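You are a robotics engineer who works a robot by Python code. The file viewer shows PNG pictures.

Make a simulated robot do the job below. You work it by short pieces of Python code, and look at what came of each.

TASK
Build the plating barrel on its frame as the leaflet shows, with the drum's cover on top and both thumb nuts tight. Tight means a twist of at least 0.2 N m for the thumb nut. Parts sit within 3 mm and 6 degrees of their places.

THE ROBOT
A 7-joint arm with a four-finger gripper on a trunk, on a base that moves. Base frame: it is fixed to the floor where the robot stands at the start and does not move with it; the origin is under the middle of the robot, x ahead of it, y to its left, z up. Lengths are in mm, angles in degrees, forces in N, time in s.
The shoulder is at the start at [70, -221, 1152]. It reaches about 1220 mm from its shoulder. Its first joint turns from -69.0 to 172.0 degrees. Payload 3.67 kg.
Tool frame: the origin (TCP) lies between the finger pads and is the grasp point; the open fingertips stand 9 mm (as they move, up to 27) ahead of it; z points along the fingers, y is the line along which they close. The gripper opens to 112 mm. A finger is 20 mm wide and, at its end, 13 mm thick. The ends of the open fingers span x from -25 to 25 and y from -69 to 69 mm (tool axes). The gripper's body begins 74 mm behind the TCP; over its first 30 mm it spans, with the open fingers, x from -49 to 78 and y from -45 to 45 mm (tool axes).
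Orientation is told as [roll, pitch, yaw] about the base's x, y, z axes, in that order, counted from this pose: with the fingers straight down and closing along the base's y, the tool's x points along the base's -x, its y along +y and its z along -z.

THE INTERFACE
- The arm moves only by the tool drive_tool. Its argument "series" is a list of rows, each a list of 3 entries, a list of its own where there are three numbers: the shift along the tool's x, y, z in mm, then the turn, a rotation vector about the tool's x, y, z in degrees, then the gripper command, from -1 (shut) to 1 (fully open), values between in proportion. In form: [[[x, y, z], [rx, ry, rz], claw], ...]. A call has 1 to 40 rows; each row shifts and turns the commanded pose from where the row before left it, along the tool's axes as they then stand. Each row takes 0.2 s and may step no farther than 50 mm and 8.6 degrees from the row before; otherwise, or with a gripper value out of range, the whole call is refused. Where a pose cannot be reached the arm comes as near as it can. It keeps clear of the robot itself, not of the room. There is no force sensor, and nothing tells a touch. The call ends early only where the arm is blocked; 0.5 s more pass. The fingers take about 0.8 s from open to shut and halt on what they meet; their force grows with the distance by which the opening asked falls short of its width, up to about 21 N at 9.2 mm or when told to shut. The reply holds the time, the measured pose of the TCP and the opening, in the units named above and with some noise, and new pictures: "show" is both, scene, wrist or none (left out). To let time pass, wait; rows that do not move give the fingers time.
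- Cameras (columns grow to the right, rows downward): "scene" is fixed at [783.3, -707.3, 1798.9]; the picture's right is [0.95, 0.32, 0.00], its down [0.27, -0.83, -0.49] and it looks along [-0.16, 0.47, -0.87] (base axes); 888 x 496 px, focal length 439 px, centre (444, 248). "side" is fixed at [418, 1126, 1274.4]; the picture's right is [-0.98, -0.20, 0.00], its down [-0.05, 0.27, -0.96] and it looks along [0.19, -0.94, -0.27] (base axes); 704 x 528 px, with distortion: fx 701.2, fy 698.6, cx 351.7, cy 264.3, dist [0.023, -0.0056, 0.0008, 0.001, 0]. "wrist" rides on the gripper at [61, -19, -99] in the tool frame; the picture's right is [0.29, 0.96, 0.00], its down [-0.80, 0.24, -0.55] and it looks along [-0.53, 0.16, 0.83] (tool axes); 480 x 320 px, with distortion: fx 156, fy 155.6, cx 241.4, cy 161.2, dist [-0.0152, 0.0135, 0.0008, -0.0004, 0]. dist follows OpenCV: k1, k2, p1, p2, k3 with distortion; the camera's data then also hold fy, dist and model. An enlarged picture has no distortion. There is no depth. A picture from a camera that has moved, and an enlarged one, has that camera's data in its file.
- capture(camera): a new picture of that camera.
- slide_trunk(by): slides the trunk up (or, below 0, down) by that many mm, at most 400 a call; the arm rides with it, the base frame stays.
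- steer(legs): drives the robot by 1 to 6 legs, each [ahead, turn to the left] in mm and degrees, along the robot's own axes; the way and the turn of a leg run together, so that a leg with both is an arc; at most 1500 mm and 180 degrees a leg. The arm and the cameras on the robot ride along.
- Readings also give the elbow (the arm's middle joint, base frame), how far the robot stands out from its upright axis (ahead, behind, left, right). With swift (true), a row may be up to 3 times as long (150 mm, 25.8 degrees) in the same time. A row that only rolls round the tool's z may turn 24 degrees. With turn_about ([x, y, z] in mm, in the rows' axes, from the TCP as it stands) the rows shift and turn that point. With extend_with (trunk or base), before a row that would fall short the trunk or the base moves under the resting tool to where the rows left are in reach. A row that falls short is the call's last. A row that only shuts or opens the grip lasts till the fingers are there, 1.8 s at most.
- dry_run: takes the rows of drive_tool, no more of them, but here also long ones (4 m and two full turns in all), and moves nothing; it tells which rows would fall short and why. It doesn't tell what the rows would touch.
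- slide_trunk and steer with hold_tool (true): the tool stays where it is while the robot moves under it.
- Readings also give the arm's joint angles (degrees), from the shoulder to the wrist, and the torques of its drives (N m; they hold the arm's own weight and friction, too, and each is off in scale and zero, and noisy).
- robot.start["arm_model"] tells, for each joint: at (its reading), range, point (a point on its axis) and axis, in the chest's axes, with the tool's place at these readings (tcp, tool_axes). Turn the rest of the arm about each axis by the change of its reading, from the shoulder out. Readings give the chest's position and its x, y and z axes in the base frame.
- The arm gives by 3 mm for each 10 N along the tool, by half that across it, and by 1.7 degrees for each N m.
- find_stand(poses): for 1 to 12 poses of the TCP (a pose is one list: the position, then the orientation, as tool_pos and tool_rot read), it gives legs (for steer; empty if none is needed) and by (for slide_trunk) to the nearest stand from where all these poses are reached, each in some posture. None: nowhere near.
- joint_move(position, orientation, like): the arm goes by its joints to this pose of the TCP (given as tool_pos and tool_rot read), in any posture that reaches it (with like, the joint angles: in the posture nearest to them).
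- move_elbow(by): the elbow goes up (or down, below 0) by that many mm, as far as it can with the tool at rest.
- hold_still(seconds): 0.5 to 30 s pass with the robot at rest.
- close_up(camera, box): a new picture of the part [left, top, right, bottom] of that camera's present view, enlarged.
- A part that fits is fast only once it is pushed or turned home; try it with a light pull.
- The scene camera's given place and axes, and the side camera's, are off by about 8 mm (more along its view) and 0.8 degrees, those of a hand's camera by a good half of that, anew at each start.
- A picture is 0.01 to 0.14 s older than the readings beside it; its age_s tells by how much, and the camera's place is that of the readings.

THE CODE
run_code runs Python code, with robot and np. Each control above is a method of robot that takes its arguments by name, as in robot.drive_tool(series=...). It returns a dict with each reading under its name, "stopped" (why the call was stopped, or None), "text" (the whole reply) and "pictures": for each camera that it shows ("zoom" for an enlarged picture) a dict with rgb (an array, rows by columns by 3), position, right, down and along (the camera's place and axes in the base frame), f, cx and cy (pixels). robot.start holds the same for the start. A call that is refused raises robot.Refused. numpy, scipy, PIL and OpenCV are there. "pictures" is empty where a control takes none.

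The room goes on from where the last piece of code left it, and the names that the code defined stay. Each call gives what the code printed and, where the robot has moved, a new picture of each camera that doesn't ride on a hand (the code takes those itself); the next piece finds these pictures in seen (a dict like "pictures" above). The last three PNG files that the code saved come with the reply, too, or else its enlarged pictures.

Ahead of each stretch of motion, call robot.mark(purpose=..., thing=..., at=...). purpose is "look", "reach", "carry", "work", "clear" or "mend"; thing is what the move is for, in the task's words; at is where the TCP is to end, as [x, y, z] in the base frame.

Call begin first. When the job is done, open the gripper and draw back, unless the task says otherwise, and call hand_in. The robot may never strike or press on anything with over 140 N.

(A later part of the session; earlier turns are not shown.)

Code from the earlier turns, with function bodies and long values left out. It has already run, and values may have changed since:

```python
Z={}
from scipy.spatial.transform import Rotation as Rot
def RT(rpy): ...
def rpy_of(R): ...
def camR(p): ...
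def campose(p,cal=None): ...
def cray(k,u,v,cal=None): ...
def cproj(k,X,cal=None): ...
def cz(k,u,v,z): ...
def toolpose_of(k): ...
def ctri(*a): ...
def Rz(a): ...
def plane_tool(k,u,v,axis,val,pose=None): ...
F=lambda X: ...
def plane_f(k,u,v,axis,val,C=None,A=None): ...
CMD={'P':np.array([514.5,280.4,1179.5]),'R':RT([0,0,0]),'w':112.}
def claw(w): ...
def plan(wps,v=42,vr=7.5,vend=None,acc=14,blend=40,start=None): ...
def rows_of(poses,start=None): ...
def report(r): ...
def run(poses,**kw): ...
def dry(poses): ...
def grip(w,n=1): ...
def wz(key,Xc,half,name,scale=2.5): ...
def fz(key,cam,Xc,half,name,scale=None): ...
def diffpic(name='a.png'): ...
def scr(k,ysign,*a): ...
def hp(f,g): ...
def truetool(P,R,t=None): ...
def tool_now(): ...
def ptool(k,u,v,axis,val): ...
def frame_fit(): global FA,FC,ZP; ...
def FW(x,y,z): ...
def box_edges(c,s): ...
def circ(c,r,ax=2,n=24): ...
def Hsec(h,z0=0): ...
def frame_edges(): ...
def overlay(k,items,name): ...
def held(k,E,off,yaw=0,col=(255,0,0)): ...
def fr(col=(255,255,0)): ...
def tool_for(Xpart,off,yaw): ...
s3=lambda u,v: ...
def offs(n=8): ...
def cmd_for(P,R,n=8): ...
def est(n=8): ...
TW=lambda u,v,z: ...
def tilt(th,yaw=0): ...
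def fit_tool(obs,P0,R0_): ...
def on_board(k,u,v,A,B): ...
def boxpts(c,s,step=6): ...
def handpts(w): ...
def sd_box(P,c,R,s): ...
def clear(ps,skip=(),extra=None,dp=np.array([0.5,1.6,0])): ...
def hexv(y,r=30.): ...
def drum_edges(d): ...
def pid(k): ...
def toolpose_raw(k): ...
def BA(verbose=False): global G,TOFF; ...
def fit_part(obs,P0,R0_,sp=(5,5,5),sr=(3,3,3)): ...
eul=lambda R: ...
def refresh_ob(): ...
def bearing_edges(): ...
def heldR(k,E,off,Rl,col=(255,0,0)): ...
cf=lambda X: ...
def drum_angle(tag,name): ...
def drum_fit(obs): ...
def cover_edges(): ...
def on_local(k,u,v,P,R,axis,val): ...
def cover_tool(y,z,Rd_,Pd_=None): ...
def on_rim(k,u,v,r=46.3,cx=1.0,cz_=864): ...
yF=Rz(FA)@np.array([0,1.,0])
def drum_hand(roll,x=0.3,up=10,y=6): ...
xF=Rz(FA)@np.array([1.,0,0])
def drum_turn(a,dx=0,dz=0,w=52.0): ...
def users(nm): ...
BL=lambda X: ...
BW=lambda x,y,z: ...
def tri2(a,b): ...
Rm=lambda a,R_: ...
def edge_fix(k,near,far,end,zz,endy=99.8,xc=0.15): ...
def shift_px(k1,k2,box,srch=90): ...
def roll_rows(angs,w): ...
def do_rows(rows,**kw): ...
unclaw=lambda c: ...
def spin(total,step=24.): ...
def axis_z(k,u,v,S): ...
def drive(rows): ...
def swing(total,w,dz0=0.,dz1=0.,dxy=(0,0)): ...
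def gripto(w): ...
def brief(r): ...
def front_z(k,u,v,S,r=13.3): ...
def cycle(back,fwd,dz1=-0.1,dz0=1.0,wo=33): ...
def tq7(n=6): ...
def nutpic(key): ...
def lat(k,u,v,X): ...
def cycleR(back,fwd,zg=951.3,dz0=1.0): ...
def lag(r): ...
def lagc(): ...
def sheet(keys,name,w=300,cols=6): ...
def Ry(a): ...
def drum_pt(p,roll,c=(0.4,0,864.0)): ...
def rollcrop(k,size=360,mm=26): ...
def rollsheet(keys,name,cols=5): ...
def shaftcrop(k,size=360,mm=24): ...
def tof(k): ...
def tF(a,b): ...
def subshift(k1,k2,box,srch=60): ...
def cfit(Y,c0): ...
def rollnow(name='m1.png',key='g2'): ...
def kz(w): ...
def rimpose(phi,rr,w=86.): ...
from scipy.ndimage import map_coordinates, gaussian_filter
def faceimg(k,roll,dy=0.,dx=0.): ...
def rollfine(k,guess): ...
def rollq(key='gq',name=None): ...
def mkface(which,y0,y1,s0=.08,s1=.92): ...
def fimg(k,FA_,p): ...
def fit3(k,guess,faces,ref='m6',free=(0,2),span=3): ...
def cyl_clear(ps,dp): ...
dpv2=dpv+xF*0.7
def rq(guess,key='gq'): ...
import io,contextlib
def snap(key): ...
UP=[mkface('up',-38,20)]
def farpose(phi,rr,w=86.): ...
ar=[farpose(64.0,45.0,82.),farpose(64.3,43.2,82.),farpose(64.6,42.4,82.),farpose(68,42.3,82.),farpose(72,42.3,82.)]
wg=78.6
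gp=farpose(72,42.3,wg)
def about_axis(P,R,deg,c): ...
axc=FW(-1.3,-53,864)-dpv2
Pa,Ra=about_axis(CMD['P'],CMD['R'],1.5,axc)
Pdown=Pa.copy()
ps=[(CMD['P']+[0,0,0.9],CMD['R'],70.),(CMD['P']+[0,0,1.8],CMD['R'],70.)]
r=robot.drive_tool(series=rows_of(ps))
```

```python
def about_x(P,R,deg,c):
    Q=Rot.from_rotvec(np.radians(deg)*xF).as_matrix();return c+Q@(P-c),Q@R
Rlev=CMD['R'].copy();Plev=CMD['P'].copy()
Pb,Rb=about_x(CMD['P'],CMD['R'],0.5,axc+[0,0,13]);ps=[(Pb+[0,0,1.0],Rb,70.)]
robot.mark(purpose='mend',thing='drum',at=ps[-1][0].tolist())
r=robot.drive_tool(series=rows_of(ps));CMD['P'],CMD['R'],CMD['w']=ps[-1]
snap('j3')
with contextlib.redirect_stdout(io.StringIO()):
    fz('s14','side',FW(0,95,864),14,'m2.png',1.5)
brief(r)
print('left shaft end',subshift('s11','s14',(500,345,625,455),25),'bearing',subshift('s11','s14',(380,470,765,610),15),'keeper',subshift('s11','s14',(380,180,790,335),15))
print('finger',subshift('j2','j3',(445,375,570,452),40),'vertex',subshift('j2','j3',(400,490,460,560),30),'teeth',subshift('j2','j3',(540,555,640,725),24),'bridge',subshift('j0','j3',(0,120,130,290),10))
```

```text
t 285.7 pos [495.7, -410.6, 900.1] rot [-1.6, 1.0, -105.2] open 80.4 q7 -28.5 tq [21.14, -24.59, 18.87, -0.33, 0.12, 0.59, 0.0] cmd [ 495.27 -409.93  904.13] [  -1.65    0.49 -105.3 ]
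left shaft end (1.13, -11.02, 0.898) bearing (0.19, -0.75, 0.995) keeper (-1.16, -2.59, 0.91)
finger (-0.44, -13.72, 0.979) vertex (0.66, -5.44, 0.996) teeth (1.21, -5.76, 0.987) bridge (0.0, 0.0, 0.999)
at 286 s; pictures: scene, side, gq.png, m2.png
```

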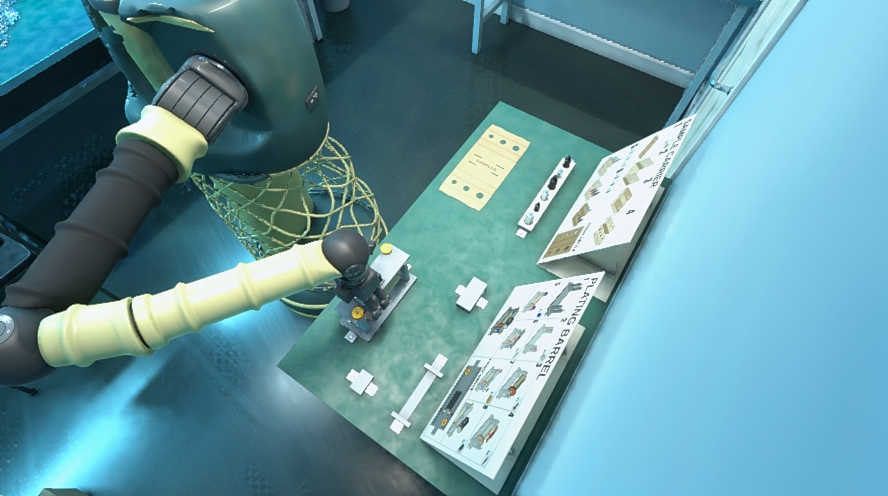

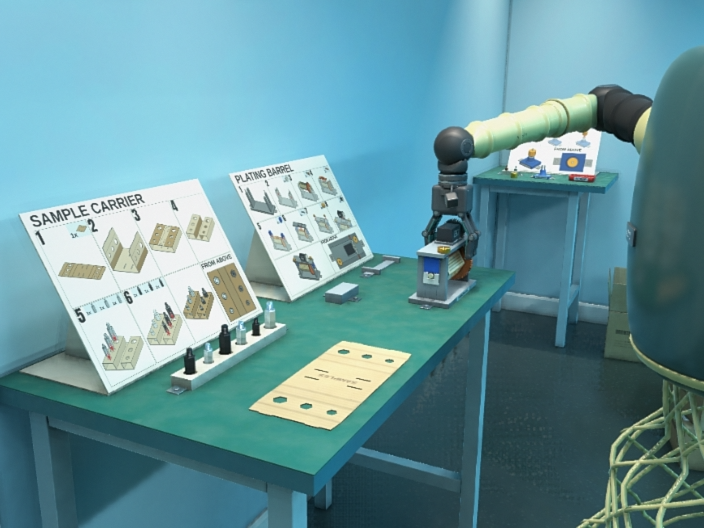

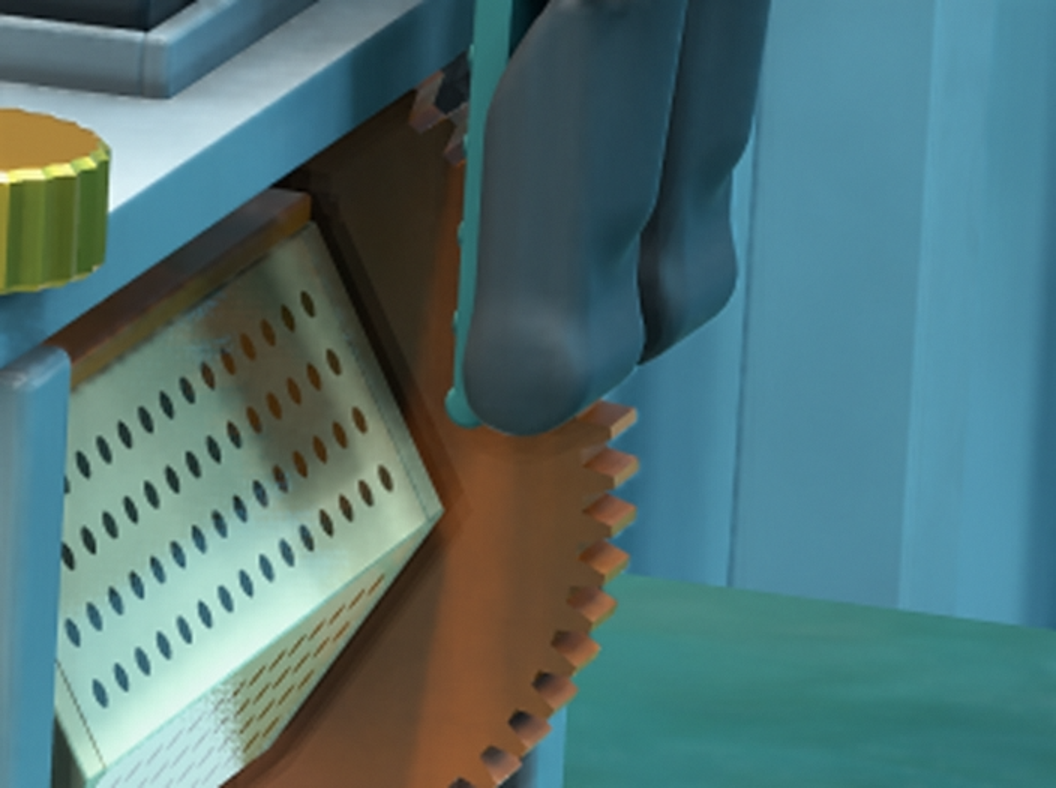

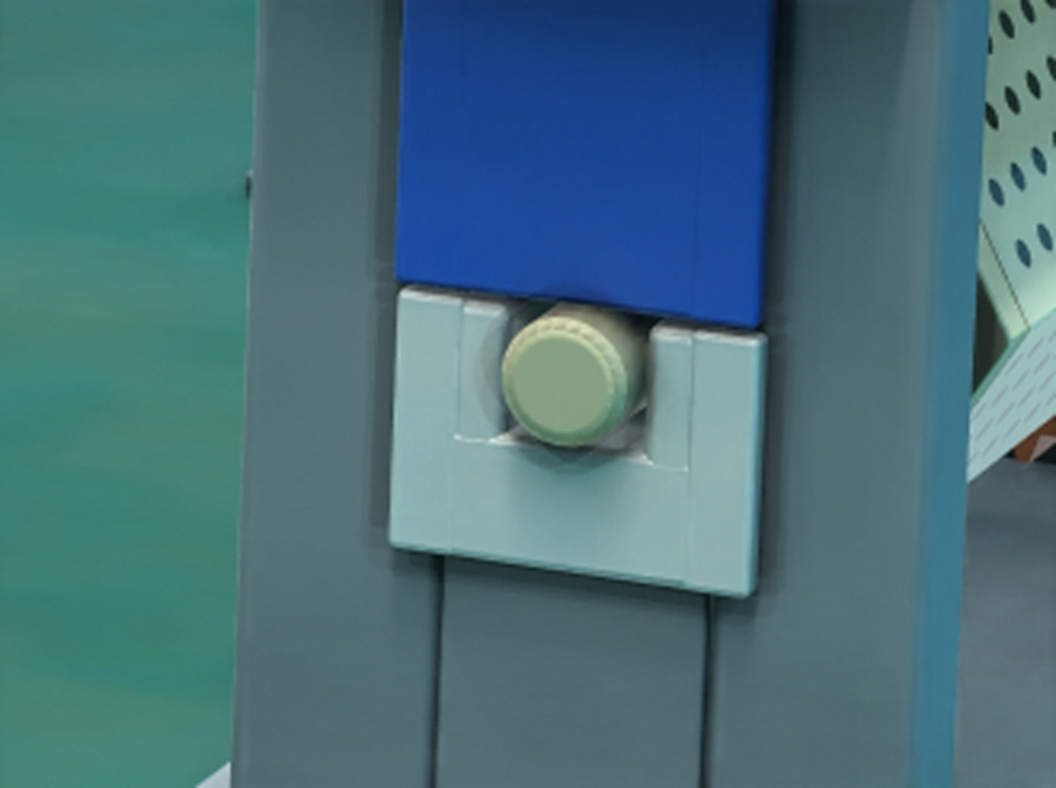

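```python
ps=[(Plev+[0,0,-0.8],Rlev,70.),(Pdown+[0,0,0.6],Rlev,70.)]
robot.mark(purpose='mend',thing='drum',at=ps[-1][0].tolist())
r=robot.drive_tool(series=rows_of(ps));CMD['P'],CMD['R'],CMD['w']=ps[-1]
snap('j4')
with contextlib.redirect_stdout(io.StringIO()):
    fz('s15','side',FW(0,95,864),14,'m2.png',1.5)
brief(r)
print('left shaft end',subshift('s11','s15',(500,345,625,455),25),'bearing',subshift('s11','s15',(380,470,765,610),15),'keeper',subshift('s11','s15',(380,180,790,335),15))
print('vs j0: finger',subshift('j0','j4',(445,400,570,478),40),'vertex',subshift('j0','j4',(400,505,460,575),40),'teeth',subshift('j0','j4',(540,570,640,740),24))
print(fit3('j4',-2.3,UP,span=1,free=(0,1,2)))
```

```text
t 286.2 pos [496.1, -410.3, 899.4] rot [-1.7, 0.2, -105.1] open 79.8 q7 -28.1 tq [19.27, -23.73, 16.71, 0.69, 0.47, 0.46, 0.07] cmd [ 495.33 -409.71  900.2 ] [  -1.65   -0.01 -105.3 ]
left shaft end (-0.01, -0.69, 0.993) bearing (0.25, -0.36, 0.999) keeper (-1.52, 2.59, 0.968)
vs j0: finger (-6.98, -25.42, 0.972) vertex (1.65, -12.88, 0.99) teeth (6.32, -18.87, 0.957)
(array([-1.32,  0.08, -1.54]), np.float64(0.91))
at 286 s; pictures: scene, side, gq.png, m2.png
```

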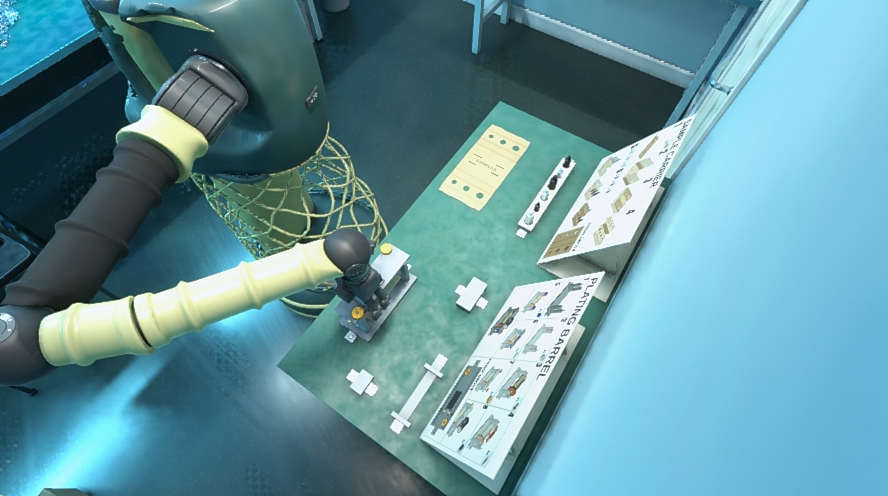

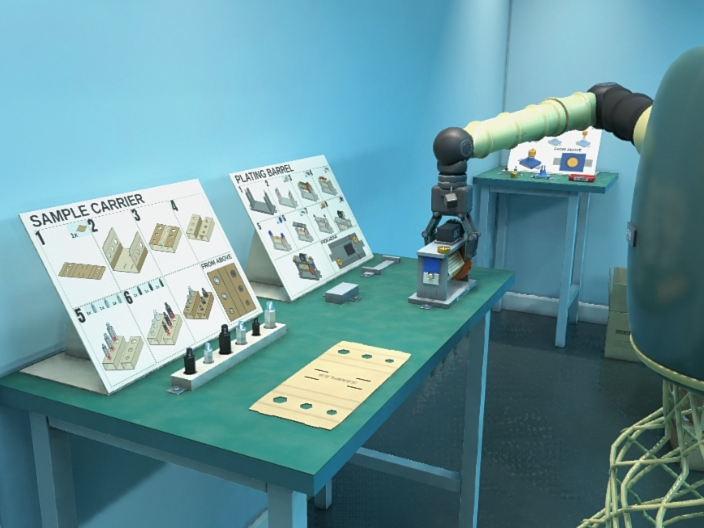

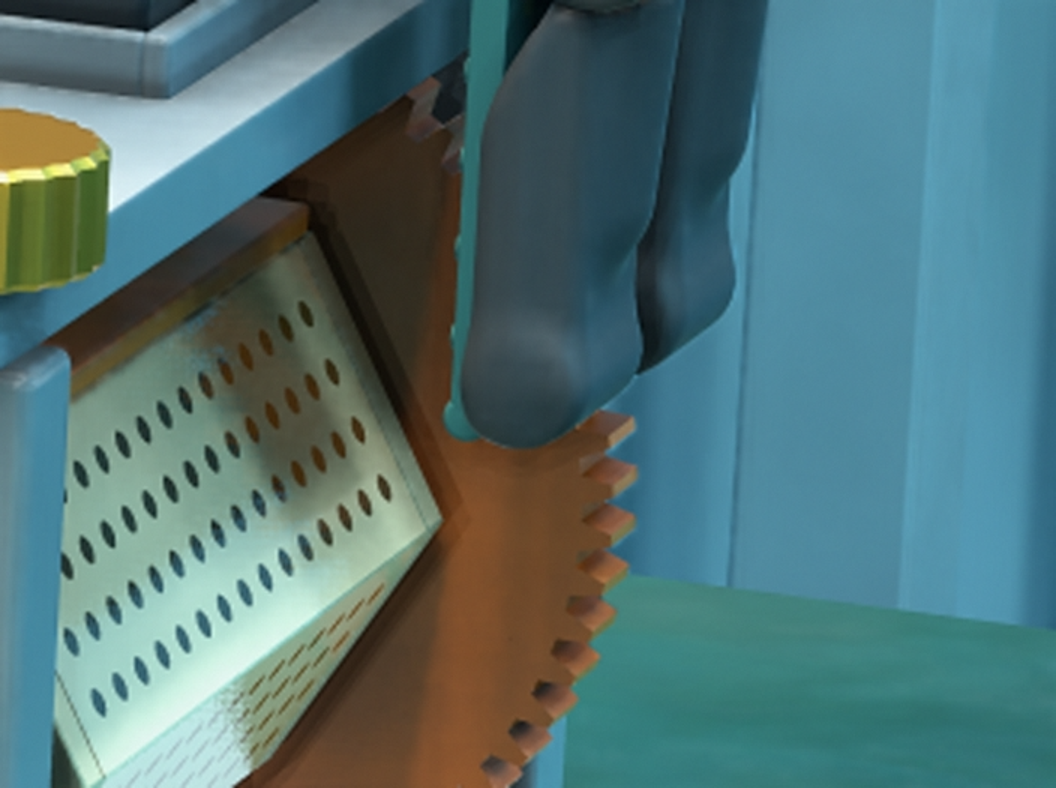

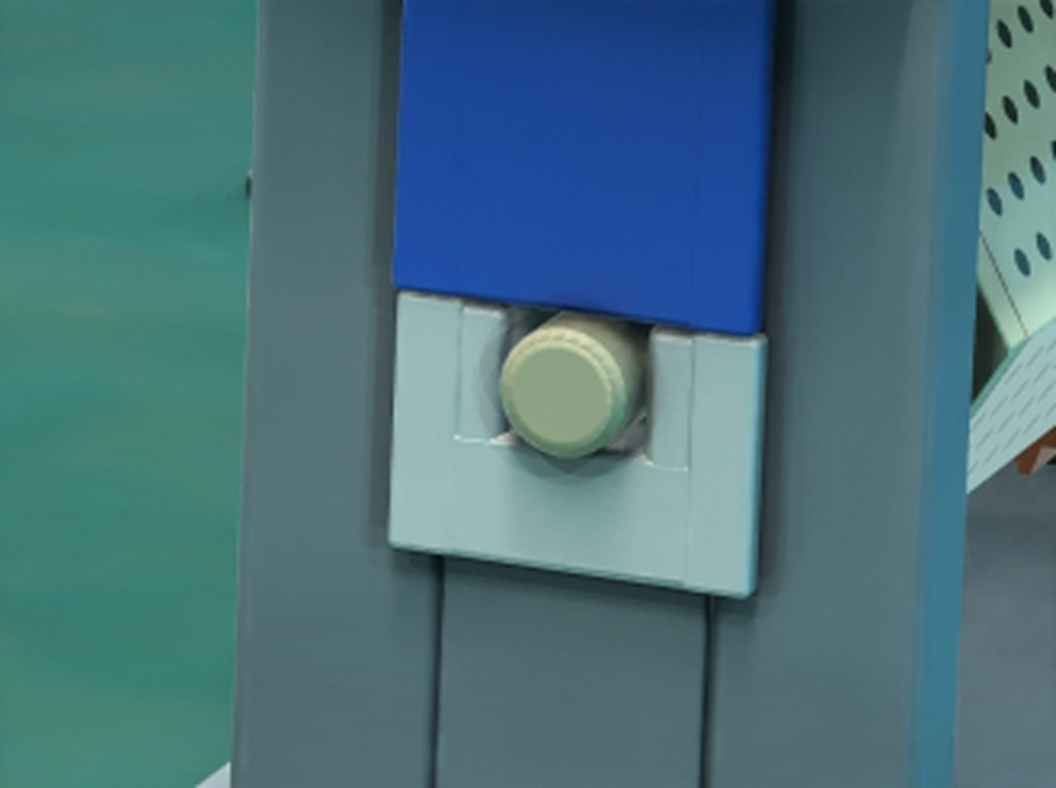

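```python
Pc,Rc_=about_axis(CMD['P'],CMD['R'],-1.2,axc);Pc=Pc+[0,0,0.6]
ps=[(Pc,Rc_,70.),(Pc,Rc_,73.5),(Pc,Rc_,77.),(Pc,Rc_,80.5),(Pc,Rc_,84.),(Pc,Rc_,90.)]
robot.mark(purpose='clear',thing='drum',at=Pc.tolist())
r=robot.drive_tool(series=rows_of(ps));CMD['P'],CMD['R'],CMD['w']=ps[-1]
ts=[r['time']];snap('k0');op=r['opening']
for i,s in enumerate((1.0,2.0,5.0)):
    r=robot.hold_still(seconds=s);ts.append(r['time']);snap('k%d'%(i+1))
with contextlib.redirect_stdout(io.StringIO()): fz('s16','side',FW(0,95,864),14,'m2.png',1.5)
g=-2.5
for i,t in enumerate(ts):
    x=fit3('k%d'%i,g,UP,span=5,free=(0,1,2));print(t,x);g=x[0][0]
print(op)
```

```text
287.8 (array([-4.26,  0.27, -1.64]), np.float64(0.94))
289.2 (array([-6.62,  0.16, -1.64]), np.float64(0.94))
291.2 (array([-9.16,  0.31, -1.73]), np.float64(0.95))
296.2 (array([-10.29,   6.36,  -1.78]), np.float64(0.95))
90.4
at 296 s; pictures: scene, side, gq.png, m2.png
```

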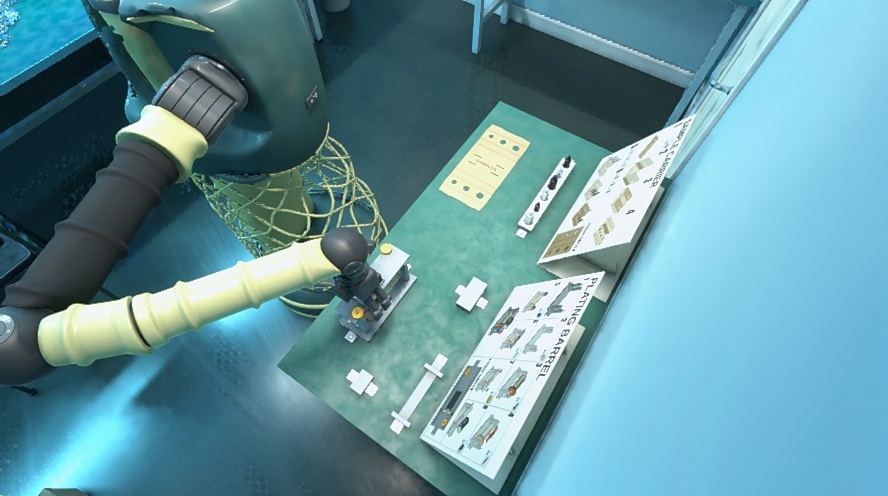

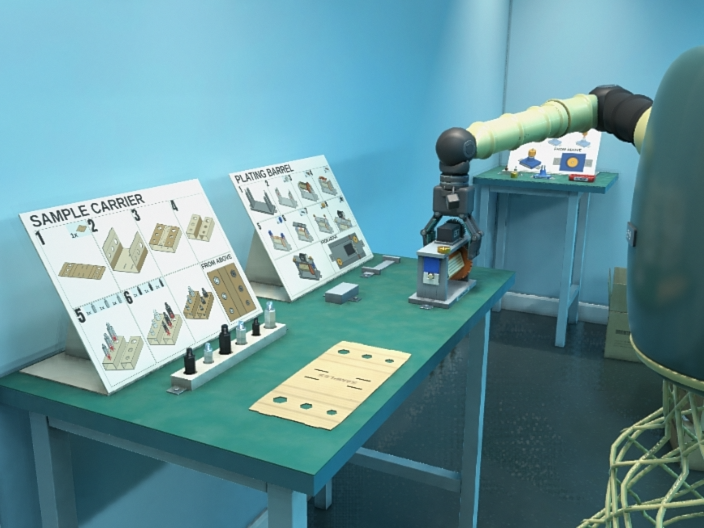

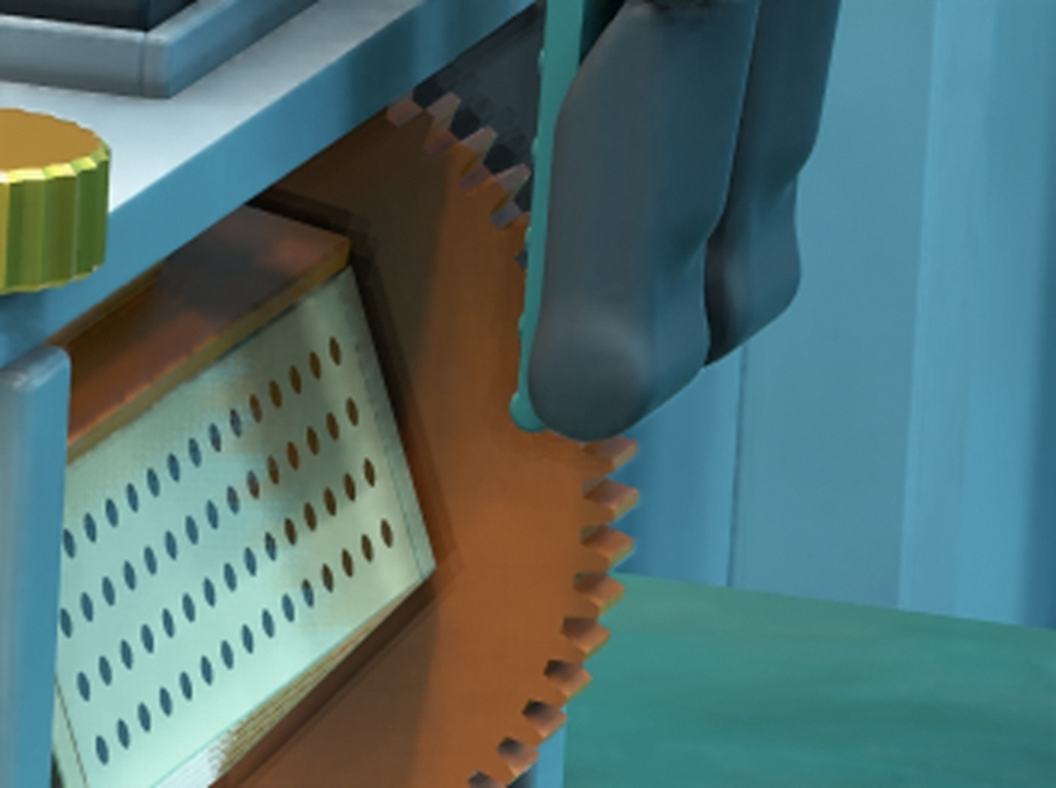

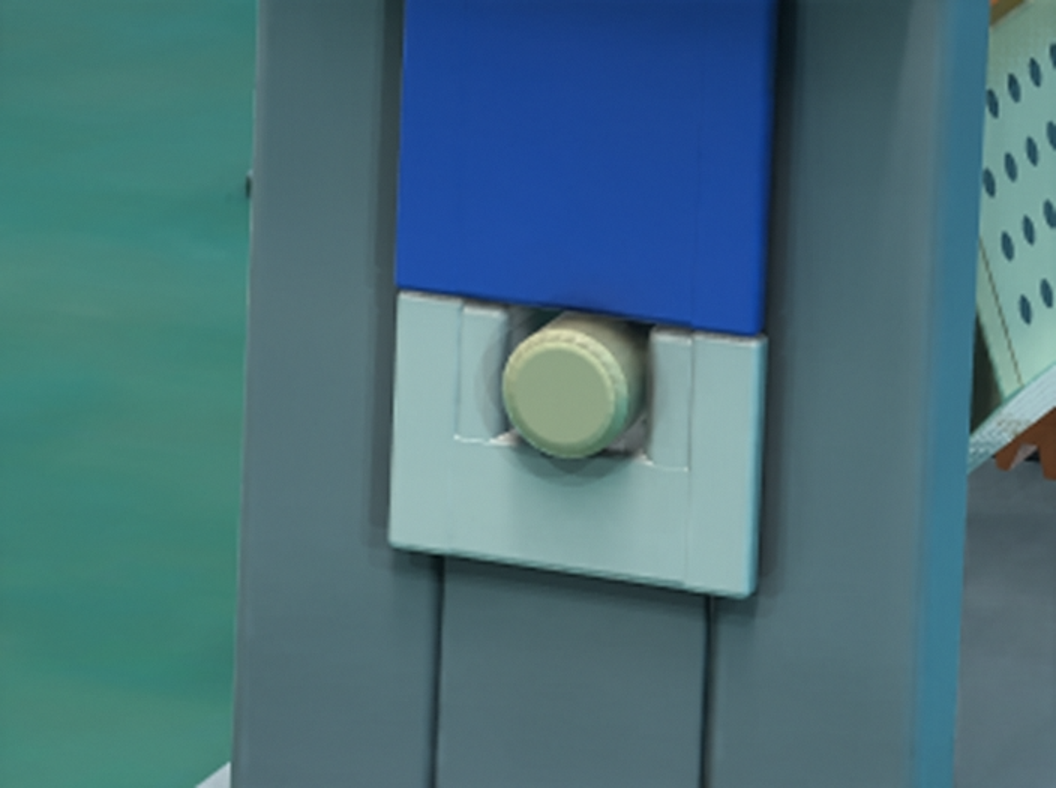

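```python
def edgepts(k,a,b,half=7,n=40,t0=.12,t1=.88):
    g=gaussian_filter(Z[k]['rgb'].astype(np.float32),(1,1,0));a=np.array(a,float);b=np.array(b,float);d=(b-a)/np.linalg.norm(b-a);nn=np.array([-d[1],d[0]]);out=[]
    ss=np.linspace(-half,half,4*half+1)
    for t in np.linspace(t0,t1,n):
        p=a+t*(b-a);q=p+ss[:,None]*nn
        v=np.stack([map_coordinates(g[...,c],[q[:,1],q[:,0]],order=1) for c in range(3)],-1);gr=np.linalg.norm(np.gradient(v,axis=0),axis=1)
        i=int(np.argmax(gr));w=np.clip(gr-0.6*gr[i],0,None)*(abs(ss-ss[i])<4);out.append(p+nn*(w@ss)/w.sum())
    return np.array(out)
def lineang(k,a,b,yv,**kw):
    E=edgepts(k,a,b,**kw);X=np.array([plane_f(k,u,v,1,yv) for u,v in E])[:,[0,2]]
    for _ in range(2):
        c=X.mean(0);d=np.linalg.svd(X-c)[2][0];res=(X-c)@np.array([-d[1],d[0]]);X=X[abs(res)<2.2*res.std()+1e-3]
    if d[1]<0:d=-d
    return np.degrees(np.arctan2(d[0],d[1])),res.std()
for k,th,dx in (('ref',11.2,0),('g5',2.47,-.12),('g6',1.39,-.09),('j4',-1.32,-1.54),('j0',-3.81,-1.66),('h1',-3.05,-1.67)):
    pr=lambda p: cproj(k,drum_pt(p,th,(0.4+dx,0,864)))[0]
    a1=lineang(k,pr((-29.7,-44.5,0)),pr((-14.85,-44.5,25.7)),-44.5,t1=.8);a2=lineang(k,pr((-29.7,-44.5,0)),pr((-14.85,-44.5,-25.7)),-44.5)
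    print(k,th,np.round(a1,2),np.round(a2,2),'mean',round((a1[0]+a2[0])/2,2),'offset',round(th-(a1[0]+a2[0])/2,2))
print('post verticals',lineang('s10',(259,20),(233,760),89),lineang('s10',(990,40),(957,760),71),lineang('s10',(408,10),(400,280),92))
print('bearing bottom',lineang('s10',(392,546),(748,597),92),'bridge end',lineang('m6',(186,479),(560,521),99),lineang('m6',(186,529),(558,575),99))
print('a35->a36',subshift('a35','a36',(915,130,1000,330),20),subshift('a35','a36',(955,500,1010,540),20),'a36->a37',subshift('a36','a37',(915,130,1000,330),20),Z['a35']['rgb'].shape)
```

```text
ref 11.2 [40.83  0.01] [-19.13   0.02] mean 10.85 offset 0.35
g5 2.47 [32.15  0.01] [-27.85   0.01] mean 2.15 offset 0.32
g6 1.39 [31.06  0.01] [-28.92   0.01] mean 1.07 offset 0.32
j4 -1.32 [28.34  0.02] [-31.63   0.01] mean -1.65 offset 0.33
j0 -3.81 [25.86  0.02] [-34.11   0.01] mean -4.12 offset 0.31
h1 -3.05 [26.63  0.02] [-33.34   0.01] mean -3.36 offset 0.31
post verticals (np.float64(0.20534604049682095), np.float64(0.0860689542217412)) (np.float64(-0.04481598461265738), np.float64(0.15760157359240579)) (np.float64(0.18140053585167026), np.float64(0.025899712503799164))
bearing bottom (np.float64(89.87771216117225), np.float64(0.04326338338013161)) bridge end (np.float64(89.95958031559205), np.float64(0.023006582366392872)) (np.float64(89.98690906775498), np.float64(0.030605463826871376))
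a35->a36 (-0.22, 15.6, 0.998) (0.19, 0.33, 0.976) a36->a37 (0.02, -0.07, 0.999) (1050, 1408, 3)
at 296 s; pictures: none, as the robot has not moved
```

```python
print('a35->a36 holes',subshift('a35','a36',(1230,130,1340,400),30),'teeth',subshift('a35','a36',(1280,670,1360,712),25),'px/deg holes ~',Z['a35']['f']/1470*0.96*29.7*np.pi/180*.8)
for k in ('a32','a35','a36','a37'):
    print(k,fit3(k,1.8,[mkface('up',22,52,.08,.7)],span=2,free=(0,1,2)))
print(F(CMD['P']),rpy_of(CMD['R']),CMD['w'],fit3('k3',-10.3,UP,span=.5,free=(0,2)))
```

```text
a35->a36 holes (-0.87, -4.77, 0.967) teeth (6.28, 1.06, 0.979) px/deg holes ~ 6.007503960893922
a32 (array([ 2.13, -0.61,  0.1 ]), np.float64(0.84))
a35 (array([ 2.33, -0.11, -0.09]), np.float64(0.85))
a36 (array([ 2.89, -0.39, -0.01]), np.float64(0.84))
a37 (array([ 2.9 , -0.38, -0.02]), np.float64(0.84))
[ -1.37 -38.25 900.82] [  -0.45   -0.   -105.3 ] 90.0 (array([-10.48,  -1.63]), np.float64(0.95))
at 296 s; pictures: none, as the robot has not moved
```

```python
R15=RT([-0.15,0,-105.3])
def fp(phi,rr,w): 
    p=farpose(phi,rr,w);return (p[0],R15,w)
a0=fp(60.6,45.0,82.)
ps=[(a0[0]+[0,0,-0.5],R15,90.),a0,fp(60.8,43.2,82.),fp(61.1,42.4,82.),fp(64.5,42.3,82.),fp(68.3,42.3,82.),fp(72,42.3,82.)]
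gp=fp(72,42.3,78.6);Pgr=gp[0]-xF*0.2
ps+=[(Pgr,R15,82.),(Pgr,R15,70.),(Pgr+[0,0,0.5],R15,70.),(Pgr+[0,0,0.9],R15,70.)]
print(cyl_clear(ps[:7],dpv2))
robot.mark(purpose='mend',thing='drum',at=ps[-1][0].tolist())
r=robot.drive_tool(series=rows_of(ps));CMD['P'],CMD['R'],CMD['w']=ps[-1]
snap('l0')
with contextlib.redirect_stdout(io.StringIO()):
    fz('s17','side',FW(0,95,864),14,'m2.png',1.5)
brief(r)
def edgeroll(k,th,dx=-1.65):
    pr=lambda p: cproj(k,drum_pt(p,th,(0.4+dx,0,864)))[0]
    a1=lineang(k,pr((-29.7,-44.5,0)),pr((-14.85,-44.5,25.7)),-44.5,t1=.8);a2=lineang(k,pr((-29.7,-44.5,0)),pr((-14.85,-44.5,-25.7)),-44.5,t1=.7)
    return round((a1[0]+a2[0])/2+0.03,2)
x=fit3('l0',-0.3,UP,span=2,free=(0,1,2));print(x,'true roll by edges',edgeroll('l0',x[0][0],x[0][2]))
print('left shaft end',subshift('s11','s17',(500,345,625,455),25),'bearing',subshift('s11','s17',(380,470,765,610),15))
```

```text
[(np.float64(9.1), np.float64(12.5), np.float64(6.9)), (np.float64(6.5), np.float64(8.1), np.float64(2.6)), (np.float64(4.7), np.float64(8.9), np.float64(0.8)), (np.float64(3.9), np.float64(9.2), np.float64(-0.0)), (np.float64(3.8), np.float64(7.3), np.float64(-0.3)), (np.float64(3.9), np.float64(5.2), np.float64(-0.4)), (np.float64(3.4), np.float64(3.4), np.float64(-0.6))]
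t 299.0 pos [496.0, -410.1, 898.3] rot [0.0, -0.2, -105.1] open 81.1 q7 -27.2 tq [20.16, -23.8, 17.32, 1.31, 0.7, 0.48, 0.03] cmd [ 494.24 -409.42  900.53] [  -0.15    0.   -105.3 ]
(array([ 1.56,  0.47, -1.48]), np.float64(0.9)) true roll by edges 1.27
left shaft end (-2.3, 0.65, 0.981) bearing (-0.44, 0.42, 0.994)
at 301 s; pictures: scene, side, gq.png, m2.png
```

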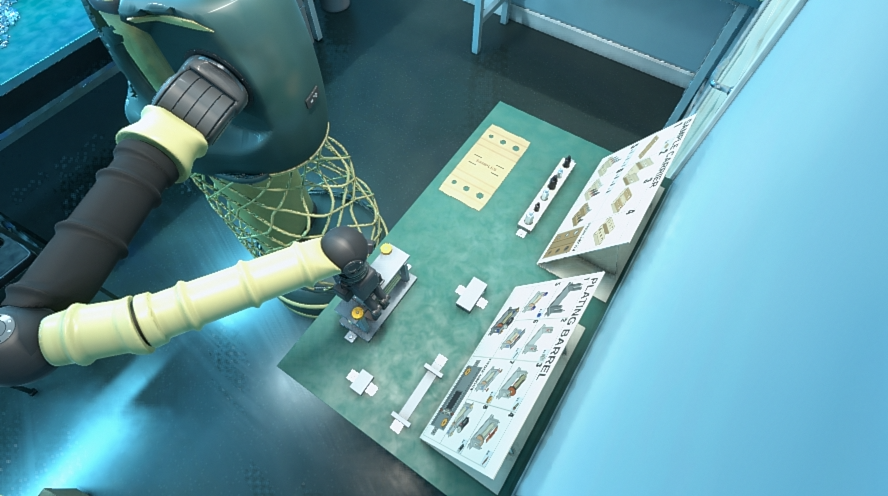

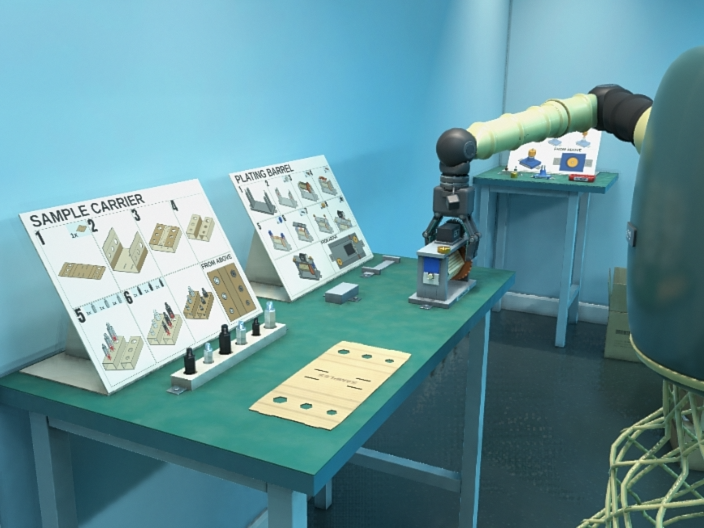

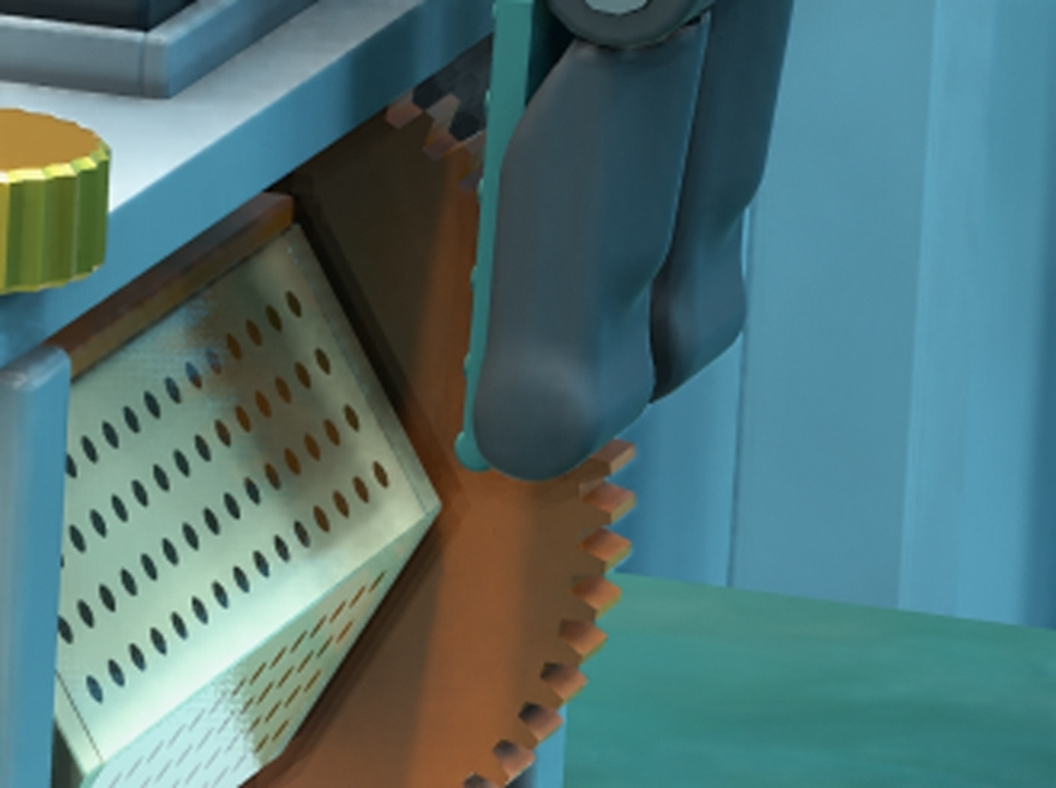

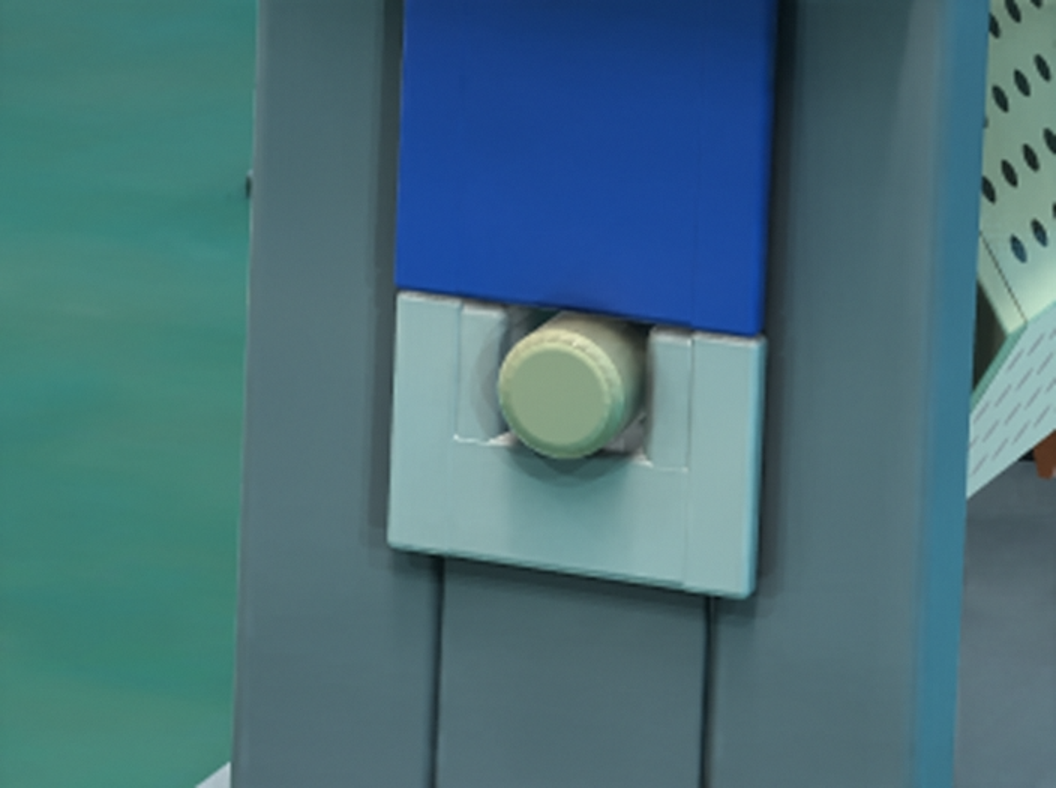

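```python
axr=axc-[0,0,5.5]
Pc,Rc_=about_axis(CMD['P'],CMD['R'],-1.65,axr)
print(cyl_clear([(Pc,Rc_,81.)],dpv2))
robot.mark(purpose='mend',thing='drum',at=Pc.tolist())
ps=[(*about_axis(CMD['P'],CMD['R'],-0.85,axr),70.),(Pc,Rc_,70.)]
r=robot.drive_tool(series=rows_of(ps));CMD['P'],CMD['R'],CMD['w']=ps[-1]
r=robot.hold_still(seconds=0.5)
snap('l1')
with contextlib.redirect_stdout(io.StringIO()):
    fz('s18','side',FW(0,95,864),14,'m2.png',1.5)
brief(r)
x=fit3('l1',-0.1,UP,span=1,free=(0,1,2));print(x,'true roll by edges',edgeroll('l1',x[0][0],x[0][2]))
print('left shaft end',subshift('s11','s18',(500,345,625,455),25),'bearing',subshift('s11','s18',(380,470,765,610),15))
```

```text
[(np.float64(3.5), np.float64(2.3), np.float64(0.8))]
t 302.4 pos [495.0, -410.0, 898.5] rot [1.6, 0.1, -105.0] open 81.1 q7 -26.7 tq [18.98, -23.91, 17.28, 0.45, 0.62, 0.32, 0.08] cmd [ 493.08 -409.11  900.52] [   1.5     0.01 -105.3 ]
(array([-0.01,  0.08, -1.32]), np.float64(0.91)) true roll by edges -0.33
left shaft end (-2.41, 0.83, 0.978) bearing (0.12, 0.06, 0.994)
at 303 s; pictures: scene, side, gq.png, m2.png
```

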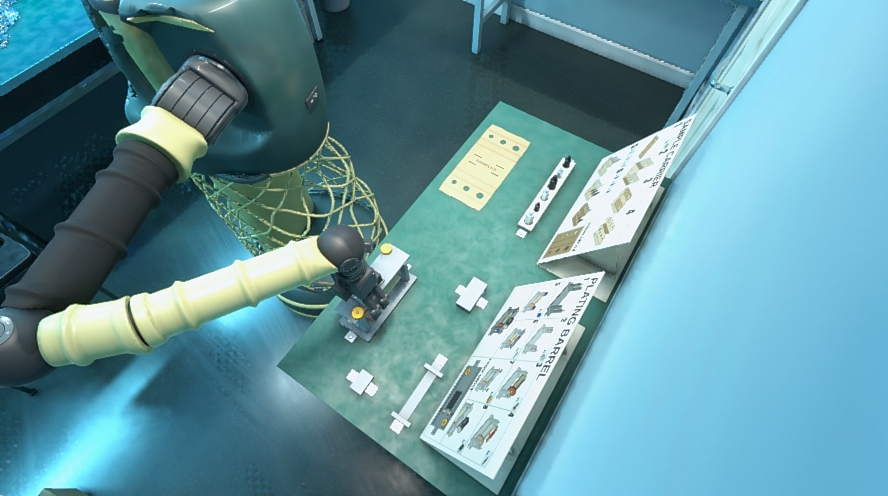

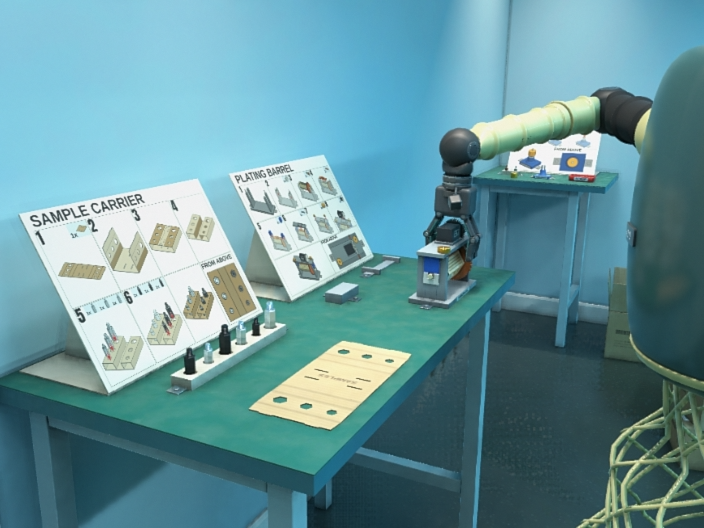

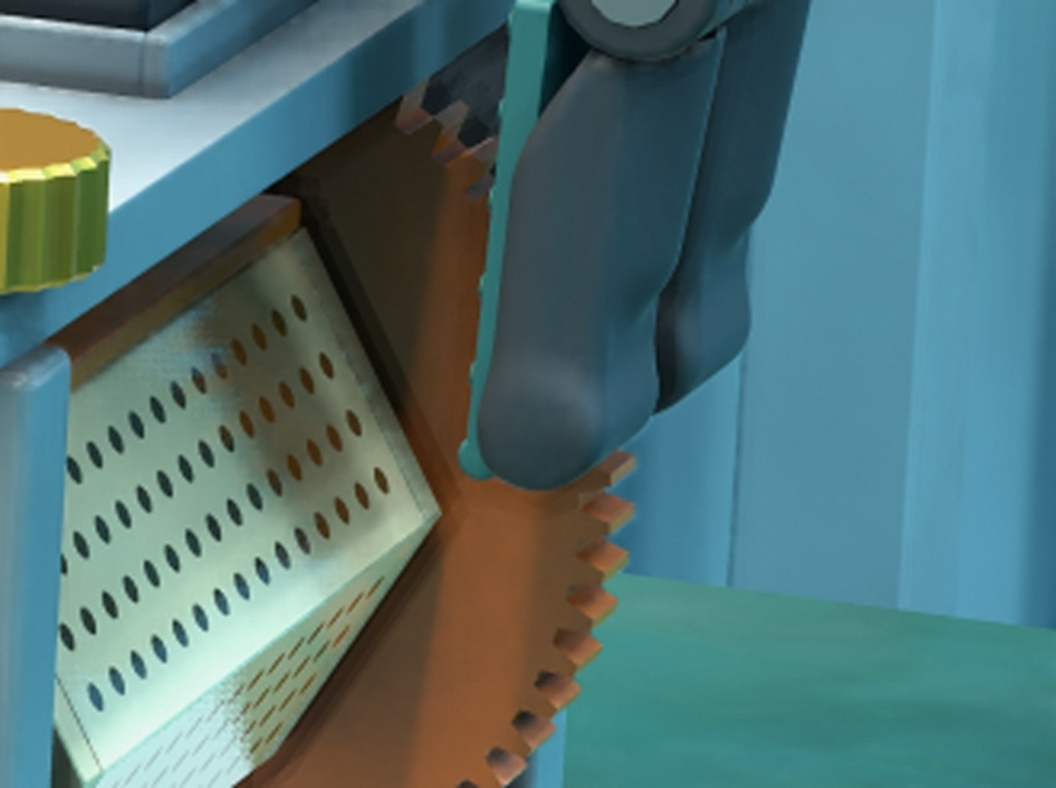

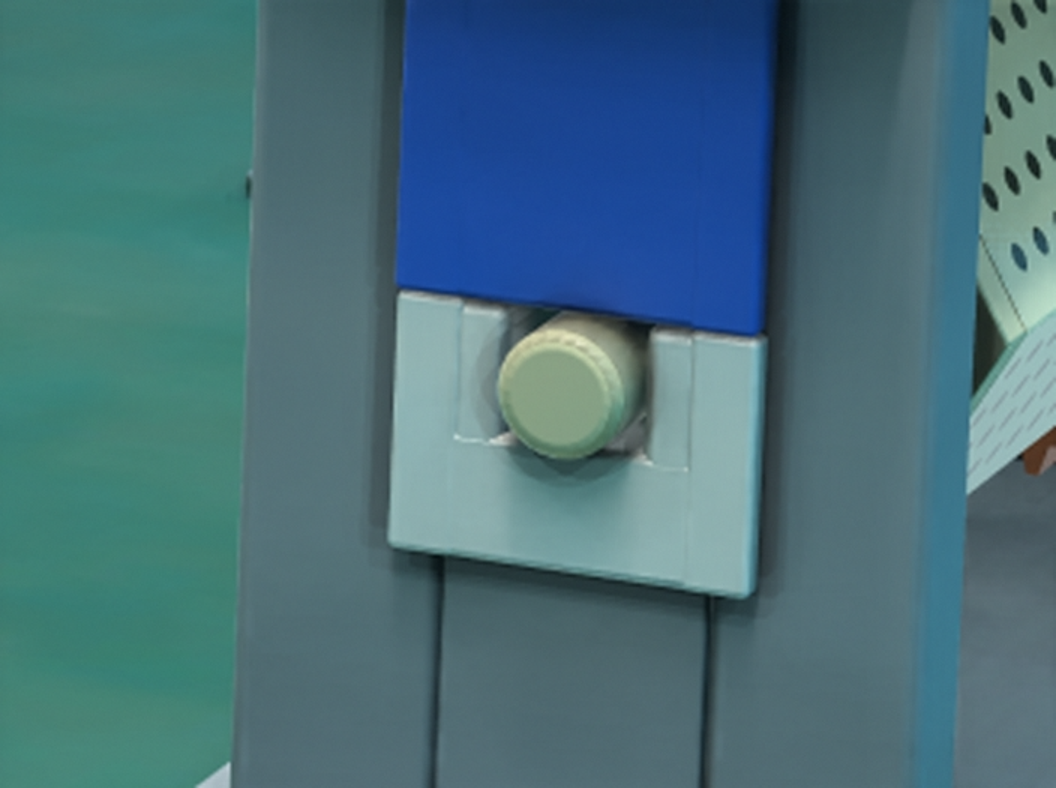

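```python
Pc,Rc_=CMD['P'].copy(),CMD['R'].copy()
ps=[(Pc,Rc_,73.5),(Pc,Rc_,77.),(Pc,Rc_,80.3),(Pc,Rc_,83.5)]
robot.mark(purpose='clear',thing='drum',at=Pc.tolist())
r=robot.drive_tool(series=rows_of(ps));CMD['P'],CMD['R'],CMD['w']=ps[-1]
ts=[r['time']];snap('o0');op=r['opening']
r=robot.hold_still(seconds=0.6);ts.append(r['time']);snap('o1')
for i,t in enumerate(ts): print(t,'vertex shift',subshift('l1','o%d'%i,(395,485,445,550),45),'teeth',subshift('l1','o%d'%i,(540,570,640,740),24))
print(op)
```

```text
303.8 vertex shift (-3.07, 16.67, 0.989) teeth (-8.38, 23.31, 0.922)
305.6 vertex shift (-4.95, 33.04, 0.97) teeth (-1.3, 6.06, 0.964)
83.5
at 306 s; pictures: scene, side, gq.png
```

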